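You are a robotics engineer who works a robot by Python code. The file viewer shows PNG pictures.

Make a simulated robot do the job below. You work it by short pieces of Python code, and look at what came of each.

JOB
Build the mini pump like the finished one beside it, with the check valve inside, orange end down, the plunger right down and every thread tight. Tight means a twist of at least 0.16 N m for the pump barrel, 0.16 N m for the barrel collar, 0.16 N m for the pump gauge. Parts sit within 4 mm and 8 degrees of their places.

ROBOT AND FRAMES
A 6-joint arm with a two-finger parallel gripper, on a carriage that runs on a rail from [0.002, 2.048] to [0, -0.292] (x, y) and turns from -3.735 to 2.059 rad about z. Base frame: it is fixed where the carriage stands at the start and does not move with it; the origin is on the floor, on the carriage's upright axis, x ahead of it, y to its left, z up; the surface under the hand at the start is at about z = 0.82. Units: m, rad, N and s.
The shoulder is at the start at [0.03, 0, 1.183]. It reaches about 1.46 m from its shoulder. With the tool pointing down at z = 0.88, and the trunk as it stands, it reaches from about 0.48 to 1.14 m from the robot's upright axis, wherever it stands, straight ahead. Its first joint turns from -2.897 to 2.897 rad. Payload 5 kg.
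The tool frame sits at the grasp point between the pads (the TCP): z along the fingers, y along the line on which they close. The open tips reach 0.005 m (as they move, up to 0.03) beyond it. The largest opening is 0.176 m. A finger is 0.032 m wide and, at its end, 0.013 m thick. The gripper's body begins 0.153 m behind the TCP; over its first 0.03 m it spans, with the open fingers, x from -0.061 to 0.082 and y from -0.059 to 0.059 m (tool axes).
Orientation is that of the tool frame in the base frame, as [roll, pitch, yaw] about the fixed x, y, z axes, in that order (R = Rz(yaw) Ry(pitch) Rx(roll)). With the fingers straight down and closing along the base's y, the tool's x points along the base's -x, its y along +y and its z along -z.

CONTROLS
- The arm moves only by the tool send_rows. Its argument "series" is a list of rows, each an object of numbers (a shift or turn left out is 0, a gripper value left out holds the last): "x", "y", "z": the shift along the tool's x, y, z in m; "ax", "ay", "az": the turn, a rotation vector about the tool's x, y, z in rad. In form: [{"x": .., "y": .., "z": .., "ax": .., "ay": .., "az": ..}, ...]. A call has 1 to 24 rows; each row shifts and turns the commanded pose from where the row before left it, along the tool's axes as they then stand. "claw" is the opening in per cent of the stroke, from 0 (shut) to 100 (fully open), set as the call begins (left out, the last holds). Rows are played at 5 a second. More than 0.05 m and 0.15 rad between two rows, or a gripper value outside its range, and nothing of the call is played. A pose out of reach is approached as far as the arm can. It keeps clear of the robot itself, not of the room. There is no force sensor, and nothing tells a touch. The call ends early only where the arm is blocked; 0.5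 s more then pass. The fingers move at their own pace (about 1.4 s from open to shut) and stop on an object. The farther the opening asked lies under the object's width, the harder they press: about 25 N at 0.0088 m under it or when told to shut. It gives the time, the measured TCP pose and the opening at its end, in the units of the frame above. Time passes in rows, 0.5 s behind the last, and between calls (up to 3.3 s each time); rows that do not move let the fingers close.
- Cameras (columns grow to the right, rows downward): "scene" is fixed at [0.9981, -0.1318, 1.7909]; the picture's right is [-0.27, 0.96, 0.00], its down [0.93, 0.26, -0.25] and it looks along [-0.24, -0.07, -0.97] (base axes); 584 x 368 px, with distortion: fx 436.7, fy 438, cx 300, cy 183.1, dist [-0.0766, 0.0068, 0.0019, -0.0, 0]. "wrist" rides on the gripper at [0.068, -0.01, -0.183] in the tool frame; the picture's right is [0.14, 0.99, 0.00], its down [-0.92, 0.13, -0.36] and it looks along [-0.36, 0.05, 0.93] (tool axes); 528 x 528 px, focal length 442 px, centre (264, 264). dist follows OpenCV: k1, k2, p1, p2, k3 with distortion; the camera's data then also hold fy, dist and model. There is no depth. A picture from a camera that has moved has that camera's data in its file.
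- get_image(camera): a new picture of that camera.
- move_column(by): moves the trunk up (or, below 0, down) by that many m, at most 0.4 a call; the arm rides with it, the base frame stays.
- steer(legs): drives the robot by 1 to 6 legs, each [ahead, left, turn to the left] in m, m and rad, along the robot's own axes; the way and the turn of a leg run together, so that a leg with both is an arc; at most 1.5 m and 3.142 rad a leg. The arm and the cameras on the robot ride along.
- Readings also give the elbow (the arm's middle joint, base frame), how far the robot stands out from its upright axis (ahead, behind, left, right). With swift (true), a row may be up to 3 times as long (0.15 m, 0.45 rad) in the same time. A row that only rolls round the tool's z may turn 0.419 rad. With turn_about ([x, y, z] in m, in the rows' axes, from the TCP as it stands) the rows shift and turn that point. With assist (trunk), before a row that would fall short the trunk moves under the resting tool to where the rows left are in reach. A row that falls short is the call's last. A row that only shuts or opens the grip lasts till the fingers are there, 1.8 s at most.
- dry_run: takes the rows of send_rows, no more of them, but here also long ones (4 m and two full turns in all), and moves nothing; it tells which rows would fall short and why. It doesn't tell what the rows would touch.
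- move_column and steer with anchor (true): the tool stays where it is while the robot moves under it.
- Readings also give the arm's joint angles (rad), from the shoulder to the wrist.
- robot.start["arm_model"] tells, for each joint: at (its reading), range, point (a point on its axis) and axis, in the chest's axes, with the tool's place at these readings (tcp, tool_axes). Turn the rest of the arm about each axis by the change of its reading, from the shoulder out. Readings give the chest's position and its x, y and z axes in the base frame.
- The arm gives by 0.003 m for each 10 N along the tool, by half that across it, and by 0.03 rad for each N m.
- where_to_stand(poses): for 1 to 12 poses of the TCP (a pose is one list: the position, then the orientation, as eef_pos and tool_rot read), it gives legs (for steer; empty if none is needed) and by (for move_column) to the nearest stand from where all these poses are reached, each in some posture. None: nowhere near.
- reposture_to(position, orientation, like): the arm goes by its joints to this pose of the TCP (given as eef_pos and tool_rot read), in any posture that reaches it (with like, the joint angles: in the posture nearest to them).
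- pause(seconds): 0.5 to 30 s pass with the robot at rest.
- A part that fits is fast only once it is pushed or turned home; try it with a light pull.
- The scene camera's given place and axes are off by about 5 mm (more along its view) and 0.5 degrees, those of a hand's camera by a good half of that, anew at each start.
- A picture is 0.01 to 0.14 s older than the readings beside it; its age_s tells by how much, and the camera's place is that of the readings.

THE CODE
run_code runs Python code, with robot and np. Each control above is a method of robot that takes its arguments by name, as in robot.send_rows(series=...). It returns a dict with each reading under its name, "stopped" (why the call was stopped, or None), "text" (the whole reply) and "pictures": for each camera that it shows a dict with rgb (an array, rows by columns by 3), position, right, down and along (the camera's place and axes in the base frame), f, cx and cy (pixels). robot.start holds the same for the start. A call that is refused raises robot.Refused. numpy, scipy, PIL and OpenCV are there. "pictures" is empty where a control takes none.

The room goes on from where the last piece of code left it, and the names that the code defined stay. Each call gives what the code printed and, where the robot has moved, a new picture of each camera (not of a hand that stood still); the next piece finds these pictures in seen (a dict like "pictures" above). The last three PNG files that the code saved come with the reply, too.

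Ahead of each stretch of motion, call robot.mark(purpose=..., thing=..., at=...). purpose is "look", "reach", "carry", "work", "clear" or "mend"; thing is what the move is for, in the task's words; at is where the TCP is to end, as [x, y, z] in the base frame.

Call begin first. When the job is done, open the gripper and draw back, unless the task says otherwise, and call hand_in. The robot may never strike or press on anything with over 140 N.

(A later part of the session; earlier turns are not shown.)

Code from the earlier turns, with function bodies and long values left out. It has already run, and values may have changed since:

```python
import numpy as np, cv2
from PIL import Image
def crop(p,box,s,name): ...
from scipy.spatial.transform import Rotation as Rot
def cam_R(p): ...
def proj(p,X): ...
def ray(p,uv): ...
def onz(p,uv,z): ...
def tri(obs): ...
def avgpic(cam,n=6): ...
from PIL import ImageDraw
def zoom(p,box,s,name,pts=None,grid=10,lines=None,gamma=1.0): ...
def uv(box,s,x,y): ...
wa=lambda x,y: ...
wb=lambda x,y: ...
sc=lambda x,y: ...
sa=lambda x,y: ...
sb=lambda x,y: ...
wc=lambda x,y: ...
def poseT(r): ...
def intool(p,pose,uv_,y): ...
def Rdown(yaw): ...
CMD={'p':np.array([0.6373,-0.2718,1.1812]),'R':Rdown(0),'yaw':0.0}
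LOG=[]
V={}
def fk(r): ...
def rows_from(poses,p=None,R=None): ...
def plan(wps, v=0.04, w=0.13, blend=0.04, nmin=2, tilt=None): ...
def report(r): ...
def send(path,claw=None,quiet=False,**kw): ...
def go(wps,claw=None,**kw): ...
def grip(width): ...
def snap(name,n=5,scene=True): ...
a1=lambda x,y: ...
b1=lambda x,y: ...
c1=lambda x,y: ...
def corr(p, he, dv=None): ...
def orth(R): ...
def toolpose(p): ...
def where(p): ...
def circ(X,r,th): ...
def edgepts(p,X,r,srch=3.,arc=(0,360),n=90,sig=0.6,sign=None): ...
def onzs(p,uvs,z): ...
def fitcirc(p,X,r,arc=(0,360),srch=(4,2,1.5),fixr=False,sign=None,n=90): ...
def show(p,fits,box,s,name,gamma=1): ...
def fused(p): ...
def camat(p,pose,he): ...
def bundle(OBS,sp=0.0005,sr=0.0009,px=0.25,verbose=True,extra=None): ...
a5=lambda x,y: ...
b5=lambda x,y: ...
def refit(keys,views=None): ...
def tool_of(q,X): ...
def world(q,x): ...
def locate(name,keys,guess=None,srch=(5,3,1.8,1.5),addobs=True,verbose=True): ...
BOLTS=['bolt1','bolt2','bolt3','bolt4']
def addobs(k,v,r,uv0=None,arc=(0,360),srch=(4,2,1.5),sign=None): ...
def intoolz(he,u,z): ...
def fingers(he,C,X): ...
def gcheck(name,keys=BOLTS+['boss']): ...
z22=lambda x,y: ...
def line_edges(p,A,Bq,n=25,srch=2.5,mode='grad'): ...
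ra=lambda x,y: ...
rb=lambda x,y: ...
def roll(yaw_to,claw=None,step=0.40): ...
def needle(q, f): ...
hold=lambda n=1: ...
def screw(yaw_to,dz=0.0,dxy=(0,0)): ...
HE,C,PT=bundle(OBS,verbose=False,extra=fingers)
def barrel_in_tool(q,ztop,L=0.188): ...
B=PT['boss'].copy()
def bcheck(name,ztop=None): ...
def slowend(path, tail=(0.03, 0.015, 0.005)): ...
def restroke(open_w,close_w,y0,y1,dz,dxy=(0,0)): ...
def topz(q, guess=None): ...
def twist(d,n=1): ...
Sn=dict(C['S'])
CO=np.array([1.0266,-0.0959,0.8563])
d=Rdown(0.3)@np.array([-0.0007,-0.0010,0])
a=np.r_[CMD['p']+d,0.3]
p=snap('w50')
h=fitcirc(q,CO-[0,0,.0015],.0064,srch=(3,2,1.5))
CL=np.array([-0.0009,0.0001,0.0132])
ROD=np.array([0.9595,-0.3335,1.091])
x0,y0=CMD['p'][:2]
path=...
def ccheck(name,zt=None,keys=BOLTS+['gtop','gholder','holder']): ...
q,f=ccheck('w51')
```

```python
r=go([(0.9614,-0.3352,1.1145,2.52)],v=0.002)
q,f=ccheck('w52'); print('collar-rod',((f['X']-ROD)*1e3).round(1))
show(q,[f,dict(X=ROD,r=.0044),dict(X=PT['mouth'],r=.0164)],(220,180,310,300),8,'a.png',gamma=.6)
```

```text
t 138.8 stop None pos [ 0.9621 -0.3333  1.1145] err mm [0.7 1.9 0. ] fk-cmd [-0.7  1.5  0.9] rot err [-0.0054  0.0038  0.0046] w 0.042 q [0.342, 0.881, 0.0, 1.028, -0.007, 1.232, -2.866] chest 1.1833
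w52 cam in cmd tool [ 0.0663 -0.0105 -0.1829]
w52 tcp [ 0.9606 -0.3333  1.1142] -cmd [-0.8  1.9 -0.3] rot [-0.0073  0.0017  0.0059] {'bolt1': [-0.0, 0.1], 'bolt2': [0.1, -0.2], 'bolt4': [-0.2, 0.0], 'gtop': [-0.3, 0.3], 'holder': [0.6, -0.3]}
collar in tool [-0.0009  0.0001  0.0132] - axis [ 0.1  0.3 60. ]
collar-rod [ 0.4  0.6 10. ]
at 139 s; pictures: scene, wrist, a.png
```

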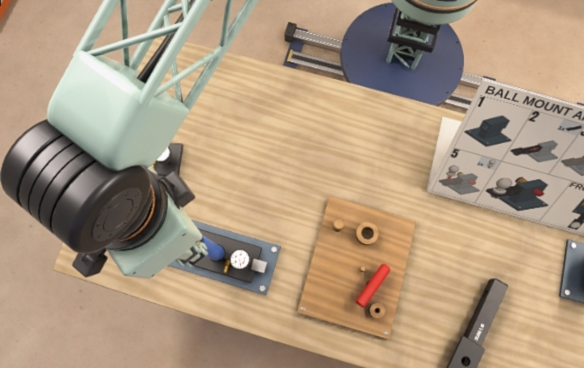

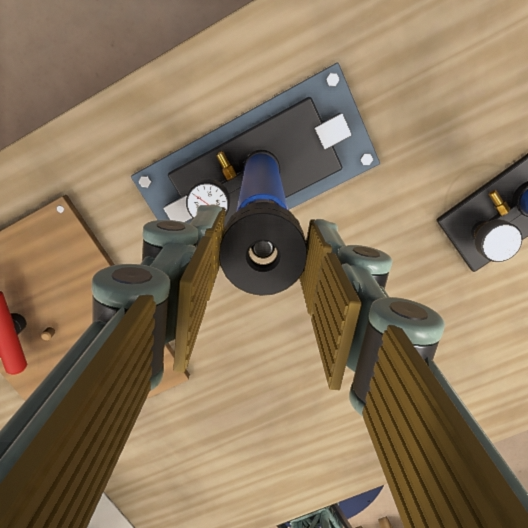

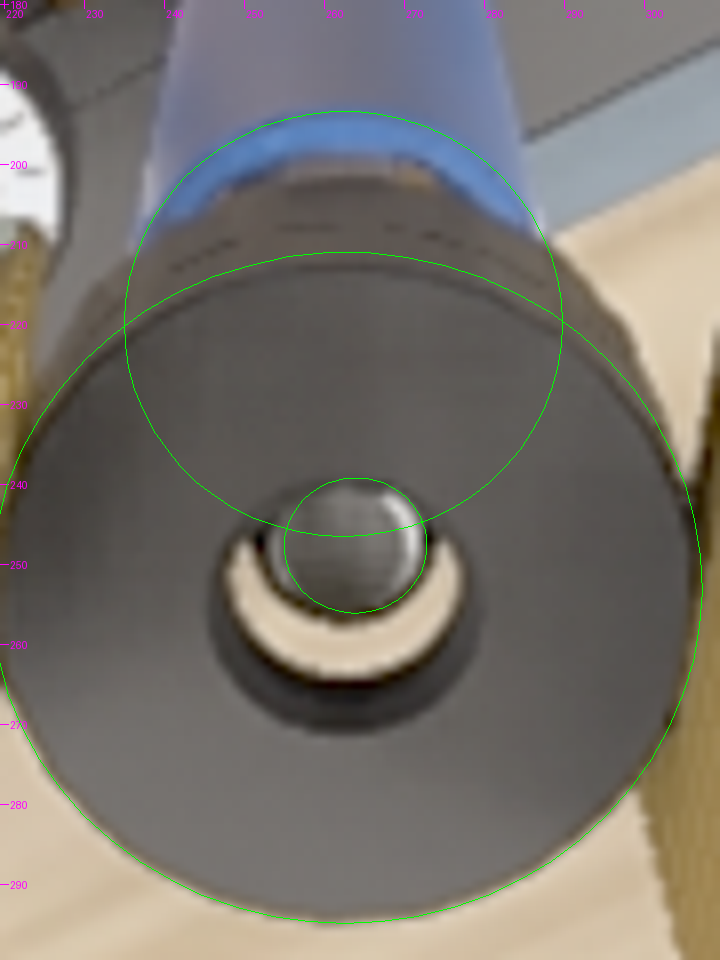

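```python
path=np.vstack([[[0.9611,-0.3353,z,2.52] for z in (1.112,1.109,1.106,1.102,1.096,1.089,1.083,1.079,1.0775)]])
r=send(path)
q,f=ccheck('w53')
show(q,[f,dict(X=ROD,r=.0044),dict(X=PT['mouth'],r=.0164)],(210,170,320,310),7,'a.png',gamma=.6)
```

```text
t 141.0 stop None pos [ 0.9621 -0.3338  1.0767] err mm [ 1.   1.5 -0.8] fk-cmd [-0.   1.6 -0.1] rot err [-0.0054  0.0038  0.0026] w 0.042 q [0.342, 0.902, 0.0, 1.066, -0.007, 1.173, -2.866] chest 1.1833
w53 cam in cmd tool [ 0.0664 -0.0116 -0.1824]
w53 tcp [ 0.9612 -0.3337  1.0774] -cmd [ 0.1  1.6 -0.1] rot [-0.0064  0.0019  0.0051] {'bolt1': [0.0, -0.0], 'bolt2': [0.1, 0.0], 'bolt4': [0.1, 0.1], 'gtop': [-0.3, -0.0]}
collar in tool [-0.0009  0.0001  0.0132] - axis [ 0.7 -0.1 23.2]
at 141 s; pictures: scene, wrist, a.png
```

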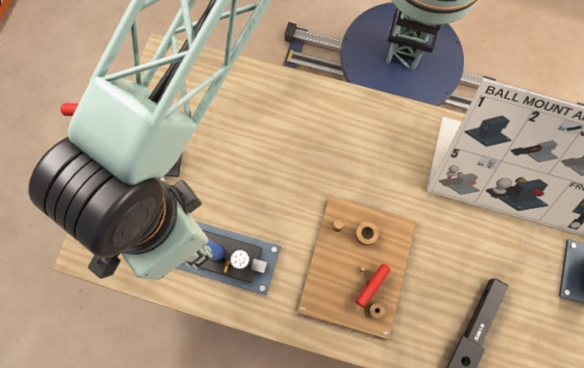

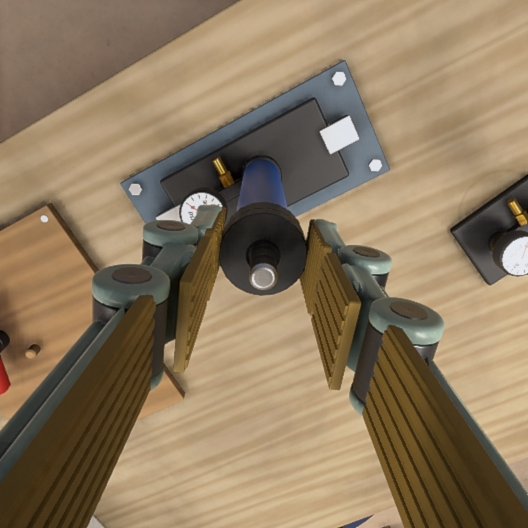

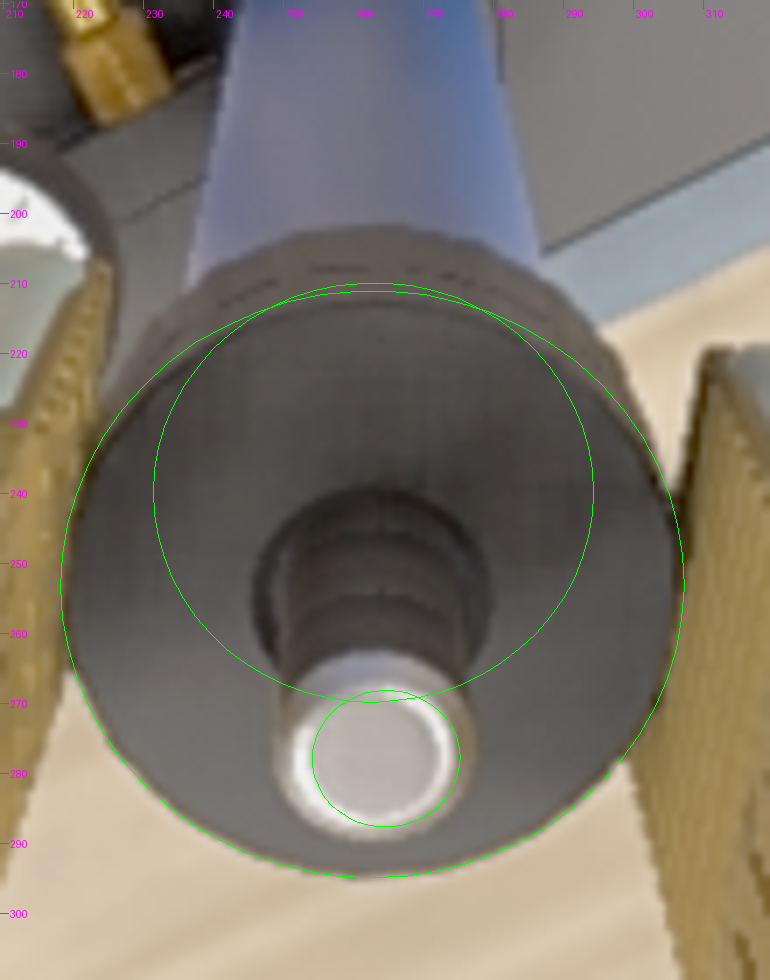

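```python
path=np.array([[0.9605,-0.3351,z,2.52] for z in (1.0765,1.0745,1.072,1.069,1.066,1.0638)])
r=send(path)
q,f=ccheck('w54')
```

```text
t 142.3 stop None pos [ 0.9615 -0.3341  1.0669] err mm [1.  1.  3.1] fk-cmd [0.2 0.1 2.8] rot err [-0.0049  0.001   0.0046] w 0.042 q [0.344, 0.908, 0.0, 1.077, -0.005, 1.155, -2.866] chest 1.1834
w54 cam in cmd tool [ 0.0672 -0.0111 -0.1871]
w54 tcp [ 0.9612 -0.3339  1.0678] -cmd [0.7 1.2 4. ] rot [-0.0046  0.0001  0.0046] {'bolt1': [0.1, 0.1], 'bolt2': [0.1, -0.1], 'bolt4': [0.1, 0.2], 'gtop': [-0.4, -0.1]}
collar in tool [-0.0008  0.0001  0.0132] - axis [ 0.8 -0.3 13.6]
at 142 s; pictures: scene, wrist
```

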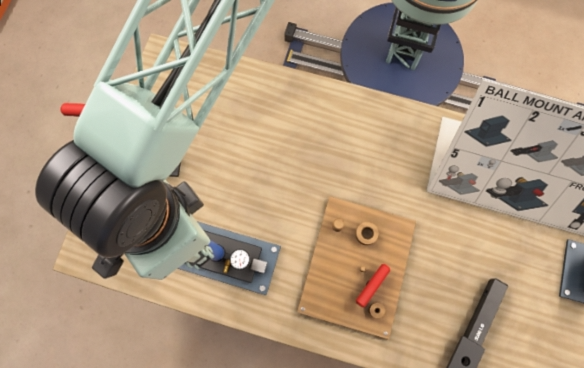

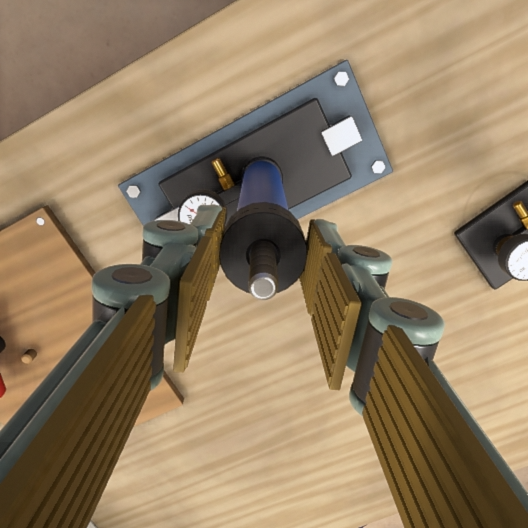

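```python
robot.mark(purpose='work',thing='barrel collar',at=[0.9597,-0.3333,1.061])
r=send(slowend(screw(-3.22,0.0,(-0.0007,0.0013))))
q,f=ccheck('w55')
```

```text
t 147.1 stop None pos [ 0.9603 -0.333   1.066 ] err mm [0.5 0.8 2.2] fk-cmd [1.5 0.8 1.7] rot err [-0.0007 -0.0019  0.0054] w 0.042 q [0.344, 0.909, 0.0, 1.077, 0.002, 1.155, 2.869] chest 1.1833
w55 cam in cmd tool [ 0.0694 -0.0096 -0.1857]
w55 tcp [ 0.9613 -0.3332  1.0663] -cmd [1.5 0.6 2.5] rot [ 0.0005 -0.0015  0.0064] {'bolt1': [0.0, -0.0], 'bolt2': [0.1, -0.0], 'bolt3': [0.1, -0.0], 'bolt4': [-0.0, -0.1], 'gtop': [-0.2, 0.1]}
collar in tool [-0.0008  0.      0.0132] - axis [ 0.8  0.1 12.1]
at 147 s; pictures: scene, wrist
```

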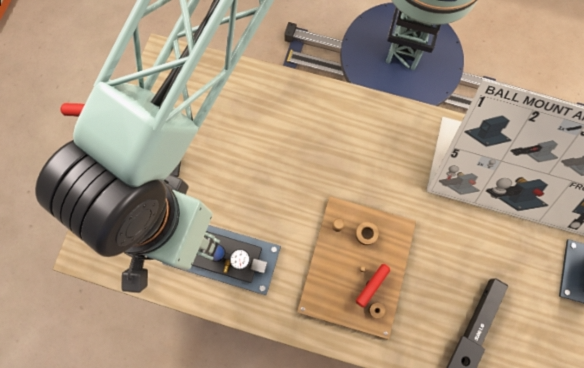

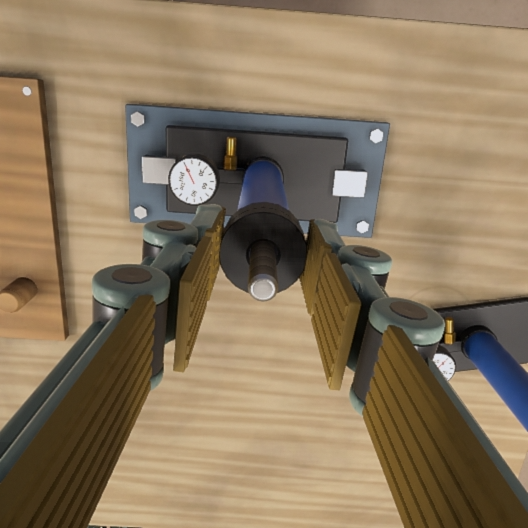

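```python
r=restroke(0.055,0.031,2.52,-3.22,-0.0013,(0.0003,0.0002))
CL=np.array([0,0,0.0110]); q,f=ccheck('w56')
```

```text
t 151.9 stop None pos [ 0.9606 -0.3327  1.0633] err mm [ 0.8  1.1 -0.5] fk-cmd [0.9 0.4 0.3] rot err [-0.0009 -0.0006  0.0146] w 0.0555 q [0.344, 0.909, 0.0, 1.08, 0.0, 1.152, -2.878] chest 1.1833
t 152.6 stop None pos [ 0.9602 -0.3332  1.0633] err mm [ 0.4  0.6 -0.5] fk-cmd [ 0.7 -0.2  0.3] rot err [-0.0011 -0.0005  0.0046] w 0.042 q [0.344, 0.909, 0.0, 1.08, -0.002, 1.152, -2.869] chest 1.1833
t 157.3 stop None pos [ 0.9602 -0.3325  1.0625] err mm [0.1 1.1 0. ] fk-cmd [ 0.3 -0.4 -1. ] rot err [0.0009 0.0039 0.0054] w 0.042 q [0.344, 0.913, 0.0, 1.077, -0.002, 1.155, 2.871] chest 1.1833
w56 cam in cmd tool [ 0.0689 -0.0088 -0.1829]
w56 tcp [ 0.9601 -0.333   1.0627] -cmd [-0.   0.6  0.2] rot [0.0003 0.0039 0.006 ] {'bolt1': [0.0, -0.0], 'bolt2': [0.1, 0.0], 'bolt3': [0.1, 0.0], 'bolt4': [-0.0, -0.1], 'gtop': [-0.2, 0.1]}
collar in tool [0.0003 0.0001 0.011 ] - axis [ 0.6  0.1 10.7]
at 157 s; pictures: scene, wrist
```

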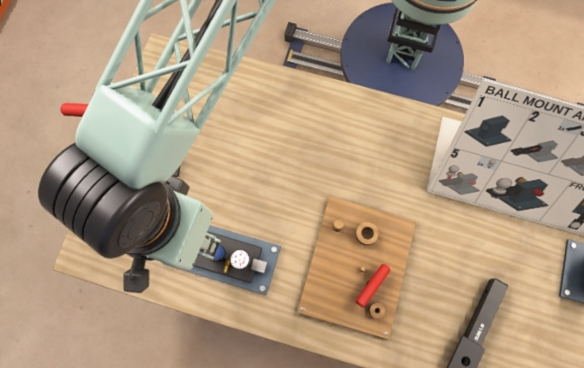

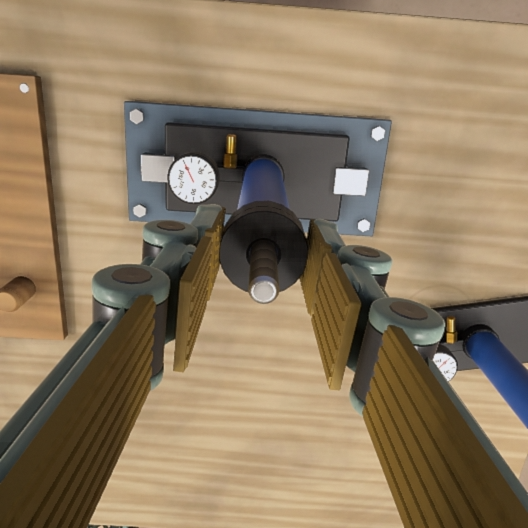

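```python
r=restroke(0.055,0.031,2.52,-3.22,-0.0013)
q,f=ccheck('w57')
```

```text
t 162.3 stop None pos [ 0.9607 -0.332   1.0622] err mm [ 0.6  1.6 -0.3] fk-cmd [ 1.   0.  -0.3] rot err [-0.0011 -0.0005  0.0136] w 0.0554 q [0.344, 0.911, 0.0, 1.08, 0.0, 1.15, -2.875] chest 1.1833
t 163.1 stop None pos [ 0.9603 -0.3327  1.0621] err mm [ 0.2  0.9 -0.4] fk-cmd [ 0.1 -0.3 -0.3] rot err [-0.0007  0.0017  0.0126] w 0.0416 q [0.344, 0.911, 0.0, 1.08, -0.002, 1.152, -2.875] chest 1.1833
t 168.5 stop None pos [ 0.9604 -0.3318  1.0598] err mm [ 0.3  1.8 -1.4] fk-cmd [-0.2 -0.2  0.2] rot err [-0.0016  0.0001  0.0054] w 0.0416 q [0.344, 0.909, 0.0, 1.086, -0.002, 1.145, 2.871] chest 1.1833
w57 cam in cmd tool [ 0.0679 -0.0107 -0.1817]
w57 tcp [ 0.9599 -0.3331  1.0608] -cmd [-0.2  0.5 -0.4] rot [-0.0022 -0.0004  0.007 ] {'bolt1': [0.1, -0.1], 'bolt2': [0.1, -0.0], 'bolt3': [0.1, 0.0], 'bolt4': [-0.0, 0.1], 'gtop': [-0.2, 0.1]}
collar in tool [-0.      0.0001  0.011 ] - axis [0.2 0.  8.8]
at 169 s; pictures: scene, wrist
```

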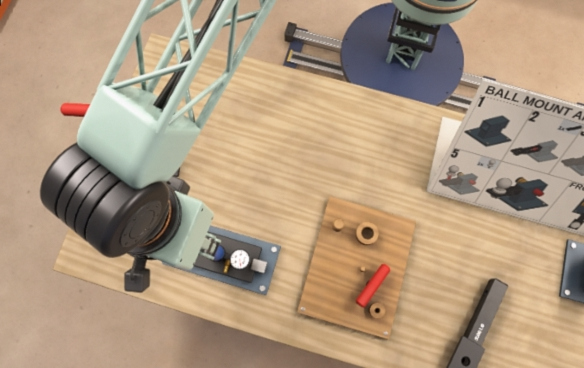

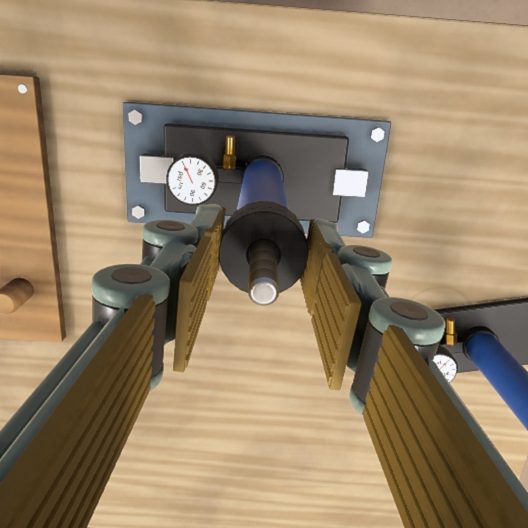

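```python
r=restroke(0.055,0.031,1.0,-1.3,-0.0007)
q,f=ccheck('w58')
```

```text
t 172.3 stop None pos [ 0.9612 -0.3326  1.0599] err mm [ 1.1  1.  -1.3] fk-cmd [1.  0.7 1.4] rot err [-0.0008 -0.0013  0.0166] w 0.0549 q [0.344, 0.911, 0.0, 1.079, 0.002, 1.152, -1.358] chest 1.1833
t 173.1 stop None pos [ 0.9608 -0.3314  1.0612] err mm [0.7 2.2 0. ] fk-cmd [0.5 0.8 1. ] rot err [0.0009 0.0013 0.0046] w 0.042 q [0.344, 0.911, 0.0, 1.08, 0.002, 1.152, -1.349] chest 1.1833
t 175.7 stop None pos [ 0.9598 -0.3338  1.06  ] err mm [-0.3 -0.2 -0.5] fk-cmd [0.3 1.4 1.8] rot err [-0.0022  0.0041  0.0144] w 0.0418 q [0.342, 0.909, 0.0, 1.084, -0.003, 1.148, 0.946] chest 1.1833
w58 cam in cmd tool [ 0.069  -0.0103 -0.1837]
w58 tcp [ 0.9597 -0.333   1.0614] -cmd [-0.4  0.6  0.9] rot [-0.0034  0.0022  0.0136] {'bolt3': [-0.1, -0.0], 'bolt4': [-0.0, 0.0], 'gtop': [0.0, -0.0]}
collar in tool [ 0.0008 -0.0001  0.011 ] - axis [-0.4  0.9  9.4]
at 176 s; pictures: scene, wrist
```

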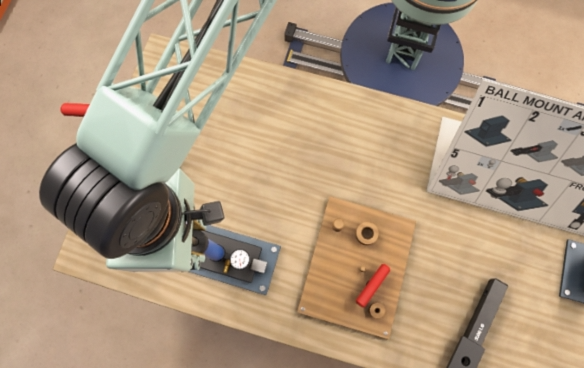

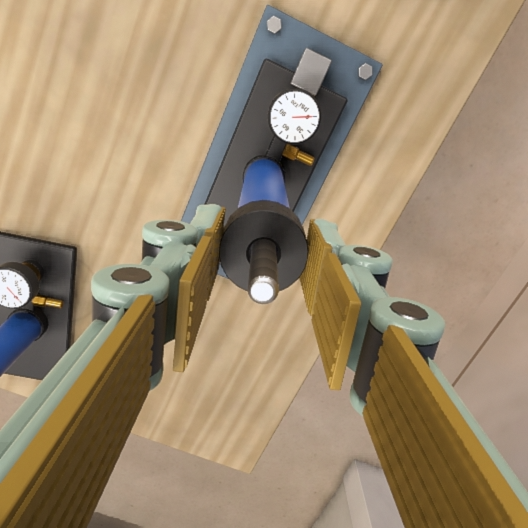

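```python
r=twist(0.012)
q,f=ccheck('w59')
```

```text
t 176.1 stop None pos [ 0.9599 -0.3336  1.06  ] err mm [-0.2  0.  -0.5] fk-cmd [0.2 0.8 0.8] rot err [-0.0056  0.0053  0.0124] w 0.0418 q [0.342, 0.911, 0.0, 1.082, -0.005, 1.15, 0.962] chest 1.1833
   cam yaw err [-0.0038  0.0031  0.01  ] fk [-0.0039  0.0027  0.0101]
w59 cam in cmd tool [ 0.0688 -0.0083 -0.1834]
w59 tcp [ 0.9598 -0.3329  1.0626] -cmd [-0.3  0.7  2.1] rot [-0.0048  0.004   0.0102] {'bolt1': [-0.5, 0.3], 'bolt3': [0.1, 0.0], 'bolt4': [-0.1, -0.0], 'gtop': [0.2, -0.2]}
collar in tool [ 0.0005 -0.      0.011 ] - axis [-0.2  0.7 10.6]
at 176 s; pictures: scene, wrist
```

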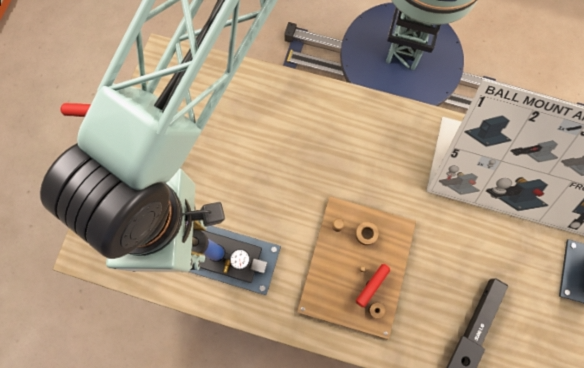

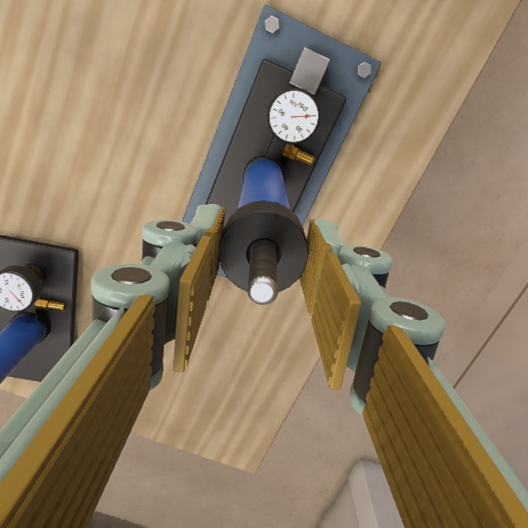

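```python
for c,r_ in LOG:
    if 'joint angles' in r_:
        e=Rot.from_matrix(fk(r_)[1]@c['R'].T).as_rotvec()[2]; e2=Rot.from_matrix(poseT(r_)[1]@c['R'].T).as_rotvec()[2]
        print(r_['time'],round(c['yaw'],3),round(e*1e3,1),round(e2*1e3,1),r_['grip_width'],end=' | ')
ims=[]
for v in ['w57','w58','w59']:
    a=V[v]['rgb'][195:305,210:316].astype(float); a=np.clip((a/110)**.7*255,0,255).astype(np.uint8)
    ims.append(np.array(Image.fromarray(a).resize((106*6,110*6),Image.BICUBIC)))
Image.fromarray(np.hstack(ims)).save('a.png')
```

```text
2.9 0.0 -3.9 -1.6 0.0356 | 5.0 0.0 -1.9 -1.6 0.0356 | 6.3 0.0 -2.0 -1.6 0.0356 | 7.0 0.0 -2.0 -0.6 0.0134 | 9.5 0.0 -1.5 -2.6 0.0134 | 11.1 0.0 -3.1 -2.6 0.0134 | 12.5 0.0 -1.9 -2.6 0.0134 | 13.2 0.0 -1.9 -1.6 0.0134 | 13.7 0.0 -3.1 -1.6 0.0363 | 16.6 0.8 3.5 2.6 0.0583 | 18.1 0.8 1.1 0.6 0.0583 | 19.3 0.8 1.1 0.6 0.041 | 23.4 2.58 -2.0 -4.4 0.041 | 24.8 2.58 -4.7 -5.4 0.0406 | 25.4 2.58 3.0 4.6 0.0413 | 28.0 -0.28 3.4 3.4 0.0413 | 30.5 -3.16 2.4 3.4 0.0413 | 35.4 2.58 9.0 9.6 0.0523 | 36.1 2.58 -0.0 -0.4 0.041 | 38.6 0.2 0.9 0.6 0.041 | 41.5 -3.16 -3.9 -3.6 0.041 | 46.2 2.58 5.2 6.6 0.053 | 47.0 2.58 6.3 4.6 0.0417 | 49.5 -0.28 2.4 1.4 0.0417 | 52.0 -3.16 -2.9 -0.6 0.0417 | 56.7 2.58 9.5 7.6 0.0528 | 57.5 2.58 8.9 8.6 0.0421 | 60.4 0.2 4.1 4.6 0.0417 | 61.0 0.2 4.1 4.6 0.0417 | 61.9 0.18 21.1 20.6 0.0417 | 63.5 0.18 5.1 3.6 0.0533 | 66.5 1.3 8.0 8.6 0.0533 | 68.1 1.3 6.0 3.6 0.0533 | 68.7 1.3 6.0 3.6 0.0329 | 72.7 2.52 4.1 3.6 0.0329 | 74.4 2.52 2.2 3.6 0.0329 | 75.1 2.52 4.1 3.6 0.0329 | 79.7 -3.22 6.4 8.4 0.0329 | 84.7 2.52 15.0 15.6 0.0462 | 85.5 2.52 5.1 4.6 0.0327 | 90.4 -3.22 8.4 7.4 0.0327 | 95.2 2.52 7.7 8.6 0.0465 | 96.0 2.52 8.2 9.6 0.0329 | 100.9 -3.22 4.2 6.4 0.0329 | 104.3 0.0 10.7 11.6 0.0458 | 104.8 0.0 6.2 6.6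 0.0327 | 107.0 -1.8 10.5 11.4 0.0327 | 107.6 -1.82 7.0 8.4 0.0327 | 109.5 -3.2 13.1 13.4 0.0327 | 109.8 -3.208 19.1 20.4 0.0327 | 110.6 -3.208 10.1 12.4 0.0461 | 114.3 -1.6 7.0 7.4 0.0461 | 116.0 -1.6 5.2 7.4 0.0299 | 116.7 -1.6 7.2 7.4 0.0121 | 121.1 0.0 9.2 7.6 0.0121 | 123.7 0.0 7.1 6.6 0.0121 | 126.9 0.0 8.3 6.6 0.0121 | 128.0 0.0 8.3 6.6 0.058 | 131.2 0.3 2.1 1.6 0.058 | 132.6 0.3 4.1 1.6 0.058 | 133.3 0.3 2.1 1.6 0.042 | 138.0 2.52 4.4 4.6 0.042 | 138.8 2.52 6.4 4.6 0.042 | 141.0 2.52 6.8 2.6 0.042 | 142.3 2.52 4.1 4.6 0.042 | 147.1 -3.22 6.3 5.4 0.042 | 151.9 2.52 14.1 14.6 0.0555 | 152.6 2.52 5.9 4.6 0.042 | 157.3 -3.22 5.9 5.4 0.042 | 162.3 2.52 11.1 13.6 0.0554 | 163.1 2.52 11.9 12.6 0.0416 | 168.5 -3.22 5.9 5.4 0.0416 | 172.3 1.0 13.3 16.6 0.0549 | 173.1 1.0 4.3 4.6 0.042 | 175.7 -1.3 13.3 14.4 0.0418 | 176.1 -1.312 10.1 12.4 0.0418 |
at 176 s; pictures: a.png
```

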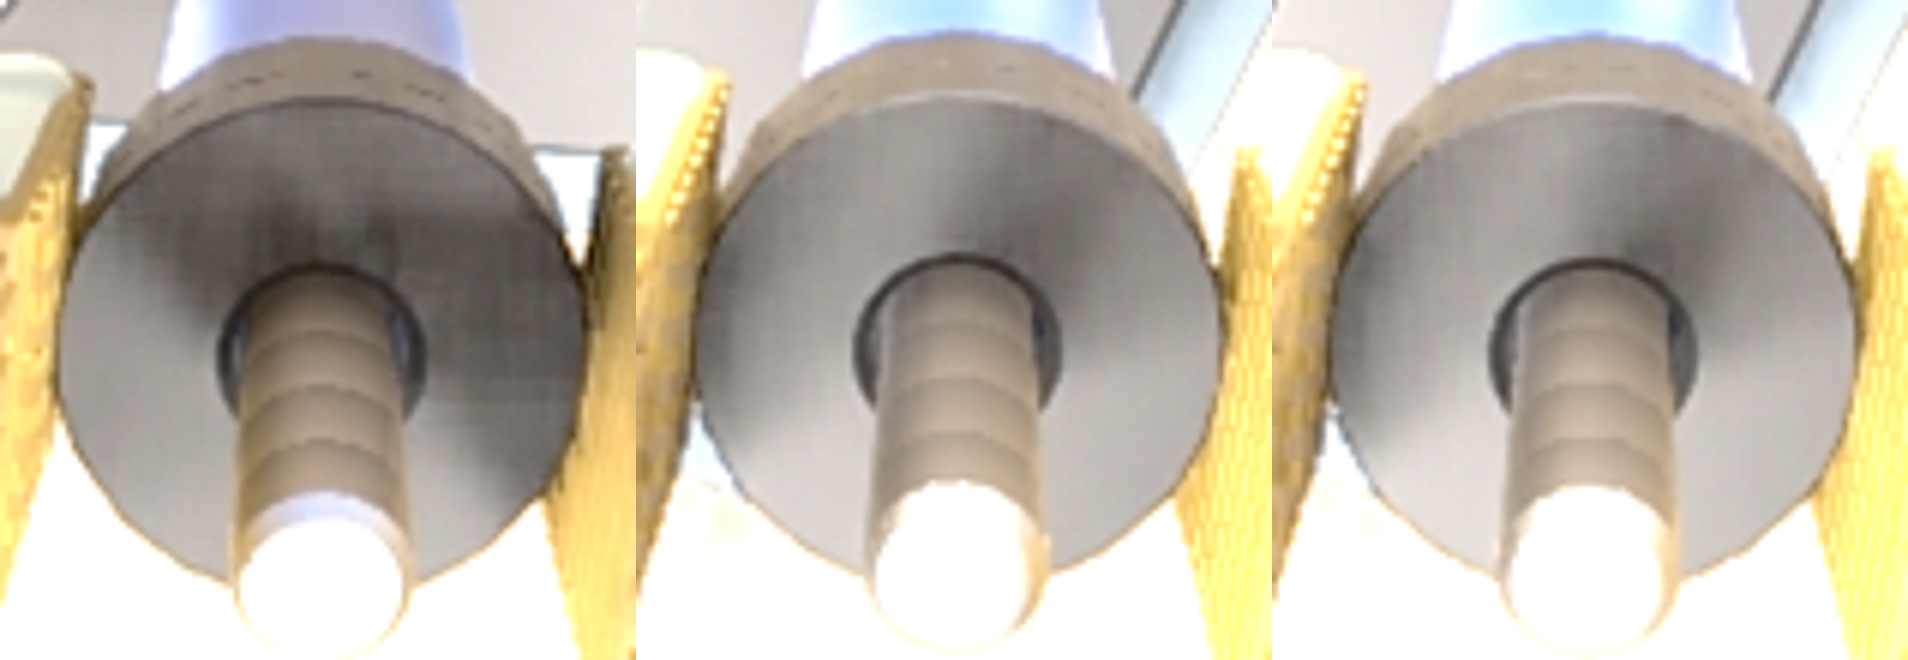

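```python
import matplotlib; matplotlib.use('Agg')
import matplotlib.pyplot as plt
def profile(v,ctr_tool,r,arc,n=160,srch=2.5):
    q=camat(V[v],(np.zeros(3),np.diag([-1.,1,-1])),HE)   # tool frame laid out like the base at yaw 0
    X=np.diag([-1.,1,-1])@np.array(ctr_tool)
    f=fitcirc(q,X,r,arc=arc,srch=(3,2),fixr=True,n=n)
    e,st=edgepts(q,f['X'],r,srch,arc,n=n,sig=0.5); Q=onzs(q,e,X[2])[:,:2]-f['X'][:2]
    return np.arctan2(Q[:,1],Q[:,0])%(2*np.pi),np.linalg.norm(Q,axis=1)
fig,ax=plt.subplots(9,1,figsize=(10,13))
for i,(v,z) in enumerate([('w49',.0129),('w50',.0132),('w53',.0132),('w54',.0132),('w55',.0132),('w56',.011),('w57',.011),('w58',.011),('w59',.011)]):
    t,rr=profile(v,[0,0,z+.0203],.021,(130,230)); ax[i].plot(np.degrees(t),rr*1e3,'.'); ax[i].set_ylabel(v); ax[i].set_ylim(20.4,21.5)
plt.tight_layout(); plt.savefig('a.png',dpi=80)
```

```text
Traceback (most recent call last):
  File "code77", line 2, in <module>
    import matplotlib; matplotlib.use('Agg')
    ^^^^^^^^^^^^^^^^^
ModuleNotFoundError: No module named 'matplotlib'
at 176 s; pictures: none, as the robot has not moved
```

```python
def profile(v,ctr_tool,r,arc,n=160,srch=2.5):
    q=camat(V[v],(np.zeros(3),np.diag([-1.,1,-1])),HE)
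    X=np.diag([-1.,1,-1])@np.array(ctr_tool)
    f=fitcirc(q,X,r,arc=arc,srch=(3,2),fixr=True,n=n)
    e,st=edgepts(q,f['X'],r,srch,arc,n=n,sig=0.5); Q=onzs(q,e,X[2])[:,:2]-f['X'][:2]
    return np.arctan2(Q[:,1],Q[:,0])%(2*np.pi),np.linalg.norm(Q,axis=1)
VS=[('w49',.0129),('w50',.0132),('w53',.0132),('w54',.0132),('w55',.0132),('w56',.011),('w57',.011),('w58',.011),('w59',.011)]
def plotprof(VS,name):
    im=Image.new('RGB',(1100,130*len(VS)),'white'); d=ImageDraw.Draw(im); out={}
    for i,(v,z) in enumerate(VS):
        t,rr=profile(v,[0,0,z+.0203],.021,(130,230)); out[v]=(t,rr); d.text((2,130*i+5),v,fill='black'); d.line([(0,130*i),(1100,130*i)],fill='gray')
        for a,b in zip(np.degrees(t),rr):
            x=50+(a-130)*10; y=130*i+65-(b-.021)*1e3*150; d.ellipse([x-1.5,y-1.5,x+1.5,y+1.5],fill='blue')
    for a in range(130,231,10): d.line([(50+(a-130)*10,0),(50+(a-130)*10,im.height)],fill=(220,220,220)); d.text((52+(a-130)*10,0),str(a),fill='red')
    im.save(name); return out
PR=plotprof(VS,'a.png')
```

```text
at 176 s; pictures: a.png
```

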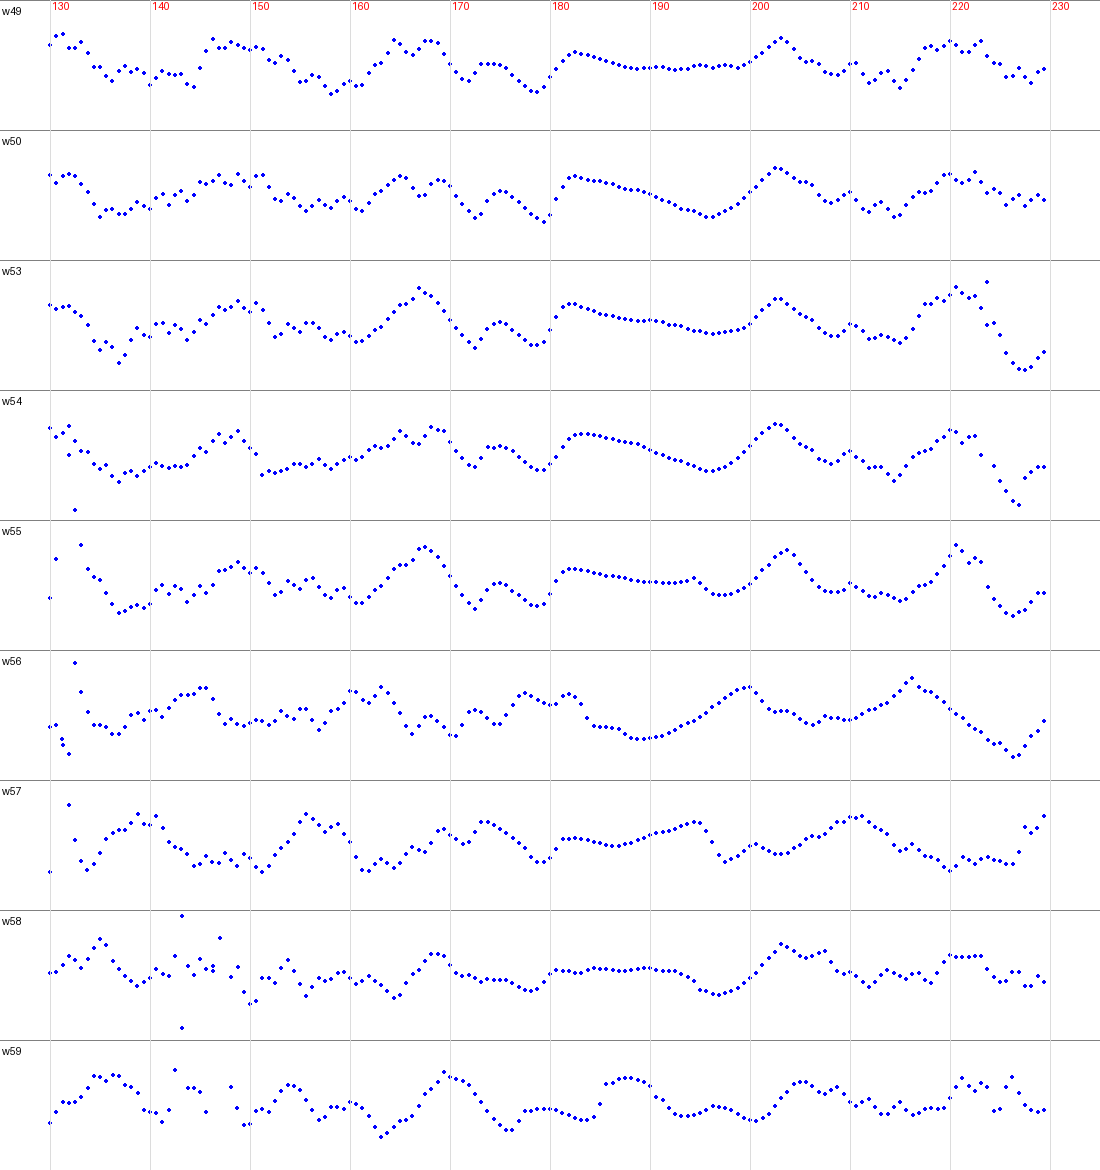

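```python
def phase(t,rr):
    m=np.abs(rr-np.median(rr))<.00035; t,rr=t[m],rr[m]
    A=np.stack([np.cos(20*t),np.sin(20*t),np.ones_like(t),np.cos(t),np.sin(t)],1); c=np.linalg.lstsq(A,rr,rcond=None)[0]
    return np.degrees(np.arctan2(c[1],c[0]))/20%18,np.hypot(c[0],c[1])*1e3
for v,z in VS:
    ph,am=phase(*PR[v]); R=fused(V[v])[1]; yaw=np.degrees(np.arctan2(-R[1,0],-R[0,0]))
    print(v,'in tool',round(ph,2),'amp',round(am,3),'yaw',round(yaw,2),'in base',round((ph+yaw)%18,2))
```

```text
w49 in tool 4.95 amp 0.103 yaw 17.37 in base 4.32
w50 in tool 4.9 amp 0.096 yaw 17.34 in base 4.24
w53 in tool 4.45 amp 0.117 yaw 144.69 in base 5.14
w54 in tool 4.49 amp 0.106 yaw 144.65 in base 5.14
w55 in tool 5.1 amp 0.106 yaw 175.87 in base 0.97
w56 in tool 0.08 amp 0.116 yaw 175.84 in base 13.93
w57 in tool 12.35 amp 0.101 yaw 175.85 in base 8.2
w58 in tool 6.68 amp 0.057 yaw -73.71 in base 4.97
w59 in tool 8.66 amp 0.083 yaw -74.57 in base 6.09
at 176 s; pictures: none, as the robot has not moved
```

```python
robot.mark(purpose='work',thing='barrel collar',at=[0.960,-0.3336,1.062])
x0,y0,z0=CMD['p']; yw=CMD['yaw']
r=send([[x0,y0,z0,yw],[x0,y0,z0+0.002,yw],[x0,y0,z0+0.0045,yw],[x0,y0,z0+0.007,yw]],claw=100*0.0378/0.176)
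q,f=ccheck('w60')
for v in ['w59','w60']:
    qq=C[v]; g=fitcirc(qq,world(qq,[0,0,0.011+.0203]),.021,arc=(np.degrees(yw)+130,np.degrees(yw)+230),fixr=True,srch=(3,2)); print(v,tool_of(qq,g['X']).round(4))
```

```text
t 177.3 stop None pos [ 0.9589 -0.3332  1.0646] err mm [-1.2  0.4 -2.9] fk-cmd [ 0.1  1.5 -2.4] rot err [-0.0026  0.002   0.0074] w 0.0419 q [0.342, 0.908, 0.0, 1.08, -0.003, 1.155, 0.963] chest 1.1833
w60 cam in cmd tool [ 0.0694 -0.0094 -0.1796]
w60 tcp [ 0.9601 -0.3329  1.0657] -cmd [ 0.   0.7 -1.8] rot [-0.0032  0.0023  0.0095] {'bolt2': [1.0, 2.4], 'bolt3': [0.0, -0.1], 'bolt4': [-0.2, 0.1], 'gtop': [-0.1, -0.3]}
collar in tool [0.0016 0.0001 0.011 ] - axis [ 0.   1.9 13.7]
w59 [0.0001 0.0002 0.0313]
w60 [0.0006 0.     0.0313]
at 177 s; pictures: scene, wrist
```

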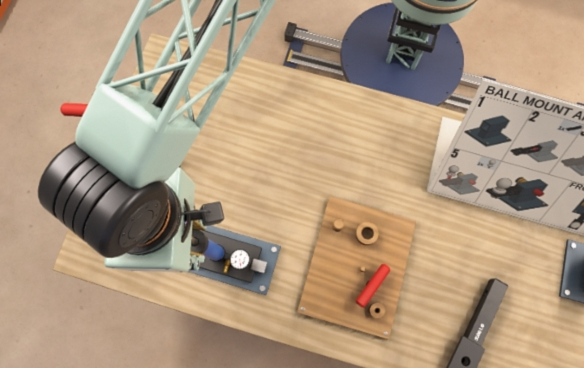

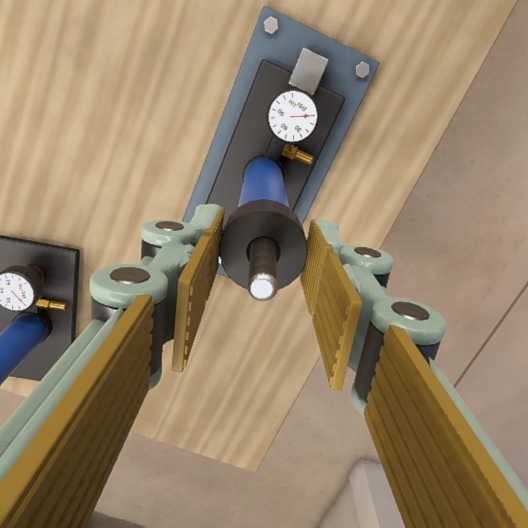

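```python
CMD['tilt']=0.0
def R5(yaw,t): return Rdown(yaw)@Rot.from_euler('y',-t).as_matrix()
def plan5(wps,v=0.04,w=0.11,blend=0.03):
    P=[np.r_[CMD['p'],CMD['yaw'],CMD['tilt']]]+[np.array(a,float) for a in wps]; pts=[P[0]]
    for i in range(1,len(P)-1):
        a,b,c=P[i-1],P[i],P[i+1]; la=np.linalg.norm((b-a)[:3]); lc=np.linalg.norm((c-b)[:3])
        s=b+(a-b)*min(.5,blend/la); e=b+(c-b)*min(.5,blend/lc)
        pts+=[(1-t)**2*s+2*t*(1-t)*b+t*t*e for t in np.linspace(0,1,15)]
    pts=np.array(pts+[P[-1]]); d=np.diff(pts,axis=0)
    c=np.r_[0,np.cumsum(np.maximum(np.linalg.norm(d[:,:3],axis=1)/v,np.linalg.norm(d[:,3:],axis=1)/w)+1e-9)]
    n=max(2,int(np.ceil(c[-1]+(2 if c[-1]>3 else .5)))); sp=np.ones(n)
    if n>=5: sp[0]=sp[-1]=.33; sp[1]=sp[-2]=.7
    s=np.cumsum(sp)/sp.sum()*c[-1]; return np.stack([np.interp(s,c,pts[:,k]) for k in range(5)],1)
def poses5(path): return [(np.array(a[:3],float),R5(a[3],a[4])) for a in path]
def send5(path,claw=None):
    ps=poses5(path); assert len(ps)<=24; k={} if claw is None else {'claw':float(claw)}
    r=robot.send_rows(series=rows_from(ps),**k)
    CMD['p'],CMD['R']=ps[-1]; CMD['yaw']=float(path[-1][3]); CMD['tilt']=float(path[-1][4]); LOG.append((dict(CMD),{k:v for k,v in r.items() if k!='pictures'})); report(r)
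    if r['stopped']: print(r['text'])
    return r
AL=np.radians(20); GA=np.array([0.9598,-0.2751,0.878]); Y0=-np.pi/2+0.08
def gpose(yaw,back=0.0): return np.r_[GA-(0.019+back)*R5(yaw,AL)[:,2],yaw,AL]
xd=Rdown(CMD['yaw'])[:,0]; p1=CMD['p']+0.055*xd
path=plan5([(*p1,CMD['yaw'],0.08),gpose(Y0,0.11),gpose(Y0,0.04)],v=0.03,blend=0.025)
h5=np.r_[CMD['p'],CMD['yaw'],0]; path=np.vstack([h5,path])
print(path.round(3)); print(robot.dry_run(series=rows_from(poses5(path)))['text'])
# clearance of a generous hand model to the barrel, collar and rod
def clearance(a,w=0.055):
    p,R=poses5([a])[0]; zs=np.linspace(.853,1.093,49); rad=np.where(zs>1.051,.006,np.where(zs>1.028,.021,.0165))
    X=(np.c_[np.full(49,B[0]),np.full(49,B[1]),zs]-p)@R; out=[]
    for lo,hi in [((-.023,w/2,-.153),(.023,.07,.028)),((-.023,-.07,-.153),(.023,-w/2,.028)),((-.061,-.059,-.183),(.082,.059,-.153)),((-.09,-.09,-.40),(.11,.09,-.183))]:
        out.append((np.linalg.norm(np.maximum(0,np.maximum(np.array(lo)-X,X-np.array(hi))),axis=1)-rad).min())
    return np.round(np.array(out)*1e3).tolist()
for a in list(path)+[gpose(Y0),gpose(Y0-0.18)]: print(clearance(a),end=' ')
```

```text
[[ 0.96  -0.334  1.068 -1.312  0.   ]
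 [ 0.958 -0.324  1.068 -1.312  0.014]
 [ 0.953 -0.305  1.068 -1.312  0.043]
 [ 0.948 -0.278  1.06  -1.333  0.106]
 [ 0.95  -0.26   1.039 -1.388  0.194]
 [ 0.954 -0.244  1.016 -1.446  0.282]
 [ 0.956 -0.237  0.989 -1.487  0.343]
 [ 0.957 -0.245  0.961 -1.491  0.349]
 [ 0.958 -0.252  0.942 -1.491  0.349]
 [ 0.958 -0.255  0.933 -1.491  0.349]]
every row is in reach
[7.0, 6.0, 121.0, 151.0] [7.0, 6.0, 122.0, 152.0] [7.0, 7.0, 123.0, 153.0] [21.0, 19.0, 120.0, 150.0] [37.0, 33.0, 110.0, 138.0] [52.0, 47.0, 108.0, 129.0] [57.0, 53.0, 103.0, 117.0] [49.0, 45.0, 84.0, 91.0] [43.0, 39.0, 72.0, 73.0] [40.0, 36.0, 67.0, 65.0] [30.0, 24.0, 40.0, 37.0] [23.0, 30.0, 40.0, 37.0]
at 177 s; pictures: scene, wrist
```

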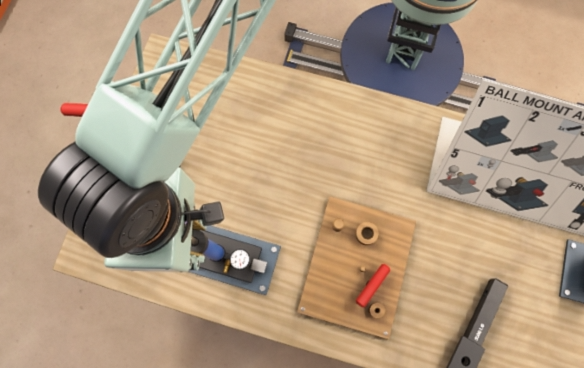

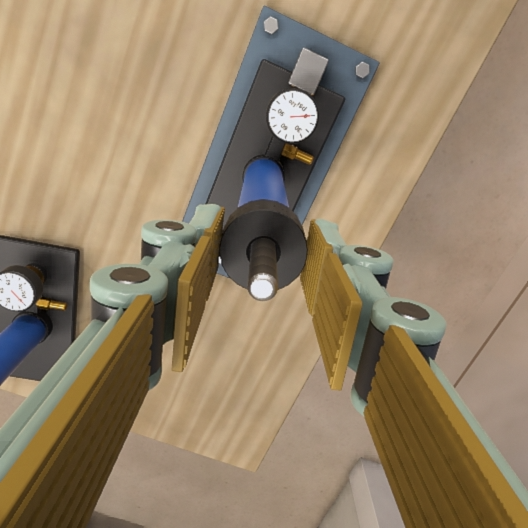

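```python
robot.mark(purpose='clear',thing='barrel collar',at=[0.948,-0.278,1.06])
r=send5([h5],claw=100*0.058/0.176)
robot.mark(purpose='mend',thing='pump gauge',at=[float(x) for x in gpose(Y0)[:3]])
r=send5(path[1:])
p=snap('w61'); q=locate('w61',BOLTS+['gtop'],addobs=False)
f=fitcirc(q,PT['gtop'],.0187,sign=(-1,-1,-1)); print(tool_of(q,GA).round(4),needle(q,f),f['X'].round(4))
```

```text
t 178.7 stop None pos [ 0.9609 -0.3337  1.0673] err mm [ 0.8 -0.1 -0.2] fk-cmd [ 1.3  1.1 -0.2] rot err [-0.0026  0.002   0.0074] w 0.0581 q [0.342, 0.909, 0.0, 1.073, -0.003, 1.161, 0.963] chest 1.1833
t 180.9 stop None pos [ 0.9579 -0.2538  0.9327] err mm [-0.3  1.2 -0.7] fk-cmd [-0.3  1.9 -0.6] rot err [-0.0023  0.0041  0.0056] w 0.0581 q [0.15, 0.941, 0.0, 1.37, -0.482, 0.808, 1.665] chest 1.1833
w61 cam in cmd tool [ 0.0687 -0.0103 -0.1828]
w61 tcp [ 0.9572 -0.2546  0.9335] -cmd [-1.   0.4  0.1] rot [-0.0025  0.0031  0.0072] {'bolt1': [0.1, 0.0], 'bolt2': [-0.0, -0.0], 'bolt3': [-0.0, -0.2], 'bolt4': [-0.1, 0.1], 'gtop': [0.1, 0.2]}
[-0.0003  0.001   0.0592] (np.float64(0.4689), np.float64(1.2113)) [ 0.9598 -0.275   0.8837]
at 181 s; pictures: scene, wrist
```

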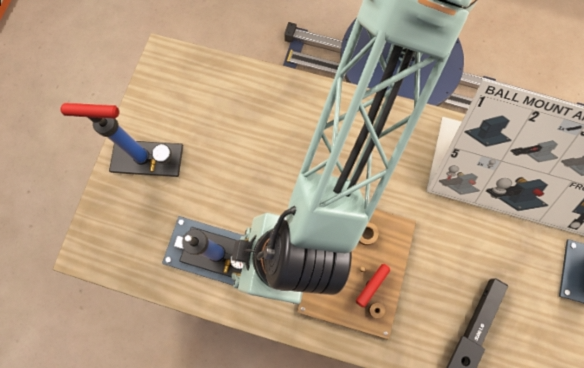

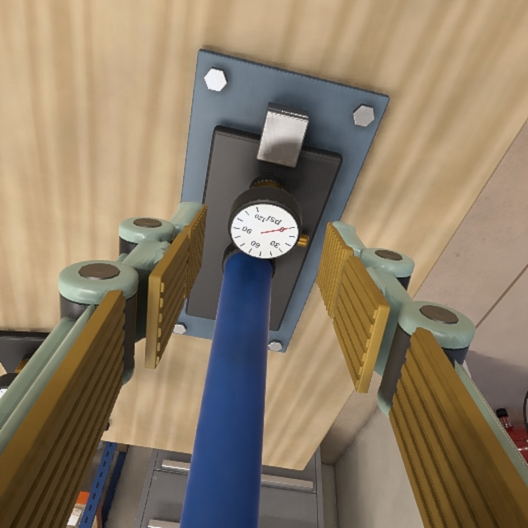

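```python
GA=GA+[0.0007,-0.0003,0]
r=send5(plan5([gpose(Y0)],v=0.013))
r=send5([gpose(Y0)],claw=100*0.029/0.176)
p=snap('w62'); q=locate('w62',BOLTS+['gtop'],addobs=False)
f=fitcirc(q,PT['gtop'],.0187,sign=(-1,-1,-1)); print(tool_of(q,GA).round(4),needle(q,f),f['X'].round(4))
if not r['stopped'] and r['grip_width']>0.038:
    r=send5([gpose(Y0-t) for t in (0.02,0.05,0.08,0.11,0.135,0.15,0.16)])
    p=snap('w63'); q=locate('w63',BOLTS+['gtop'],addobs=False)
    f=fitcirc(q,PT['gtop'],.0187,sign=(-1,-1,-1)); print(tool_of(q,GA).round(4),needle(q,f),f['X'].round(4))
```

```text
t 182.5 stop None pos [ 0.959  -0.268   0.8951] err mm [-1.   0.9 -0.8] fk-cmd [0.5 0.4 0.3] rot err [-0.0023  0.0041  0.0076] w 0.0581 q [0.166, 0.984, 0.0, 1.361, -0.499, 0.771, 1.674] chest 1.1833
t 183.2 stop None pos [ 0.9587 -0.2681  0.895 ] err mm [-1.3  0.8 -0.9] fk-cmd [-0.1  0.3  0.3] rot err [-0.0023  0.0041  0.0056] w 0.0411 q [0.166, 0.984, 0.0, 1.361, -0.499, 0.773, 1.674] chest 1.1833
w62 cam in cmd tool [ 0.0689 -0.01   -0.1844]
w62 tcp [ 0.9594 -0.2695  0.8962] -cmd [-0.6 -0.6  0.4] rot [-0.0021  0.0034  0.0078] {'bolt1': [0.4, 0.0], 'bolt2': [0.0, -0.2], 'bolt3': [-0.1, -0.2], 'bolt4': [-0.1, 0.1], 'gtop': [-0.0, 0.3]}
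[0.0006 0.0007 0.0192] (np.float64(0.4673), np.float64(1.2135)) [ 0.9598 -0.2749  0.8837]
t 184.8 stop None pos [ 0.9613 -0.2675  0.8956] err mm [ 0.3  1.4 -0.3] fk-cmd [-0.9  1.2  0.7] rot err [0.0004 0.0043 0.0246] w 0.0414 q [0.162, 1.005, 0.0, 1.307, -0.473, 0.852, 1.782] chest 1.1833
w63 cam in cmd tool [ 0.0694 -0.0116 -0.1821]
w63 tcp [ 0.9602 -0.2679  0.8963] -cmd [-0.8  1.1  0.4] rot [-0.0014  0.0036  0.026 ] {'bolt1': [0.2, -0.1], 'bolt2': [0.1, -0.1], 'bolt3': [-0.1, -0.2], 'bolt4': [-0.1, 0.0], 'gtop': [-0.0, 0.3]}
[-0.0008  0.0008  0.0198] (np.float64(0.4656), np.float64(1.0788)) [ 0.9598 -0.2749  0.8837]
at 185 s; pictures: scene, wrist
```

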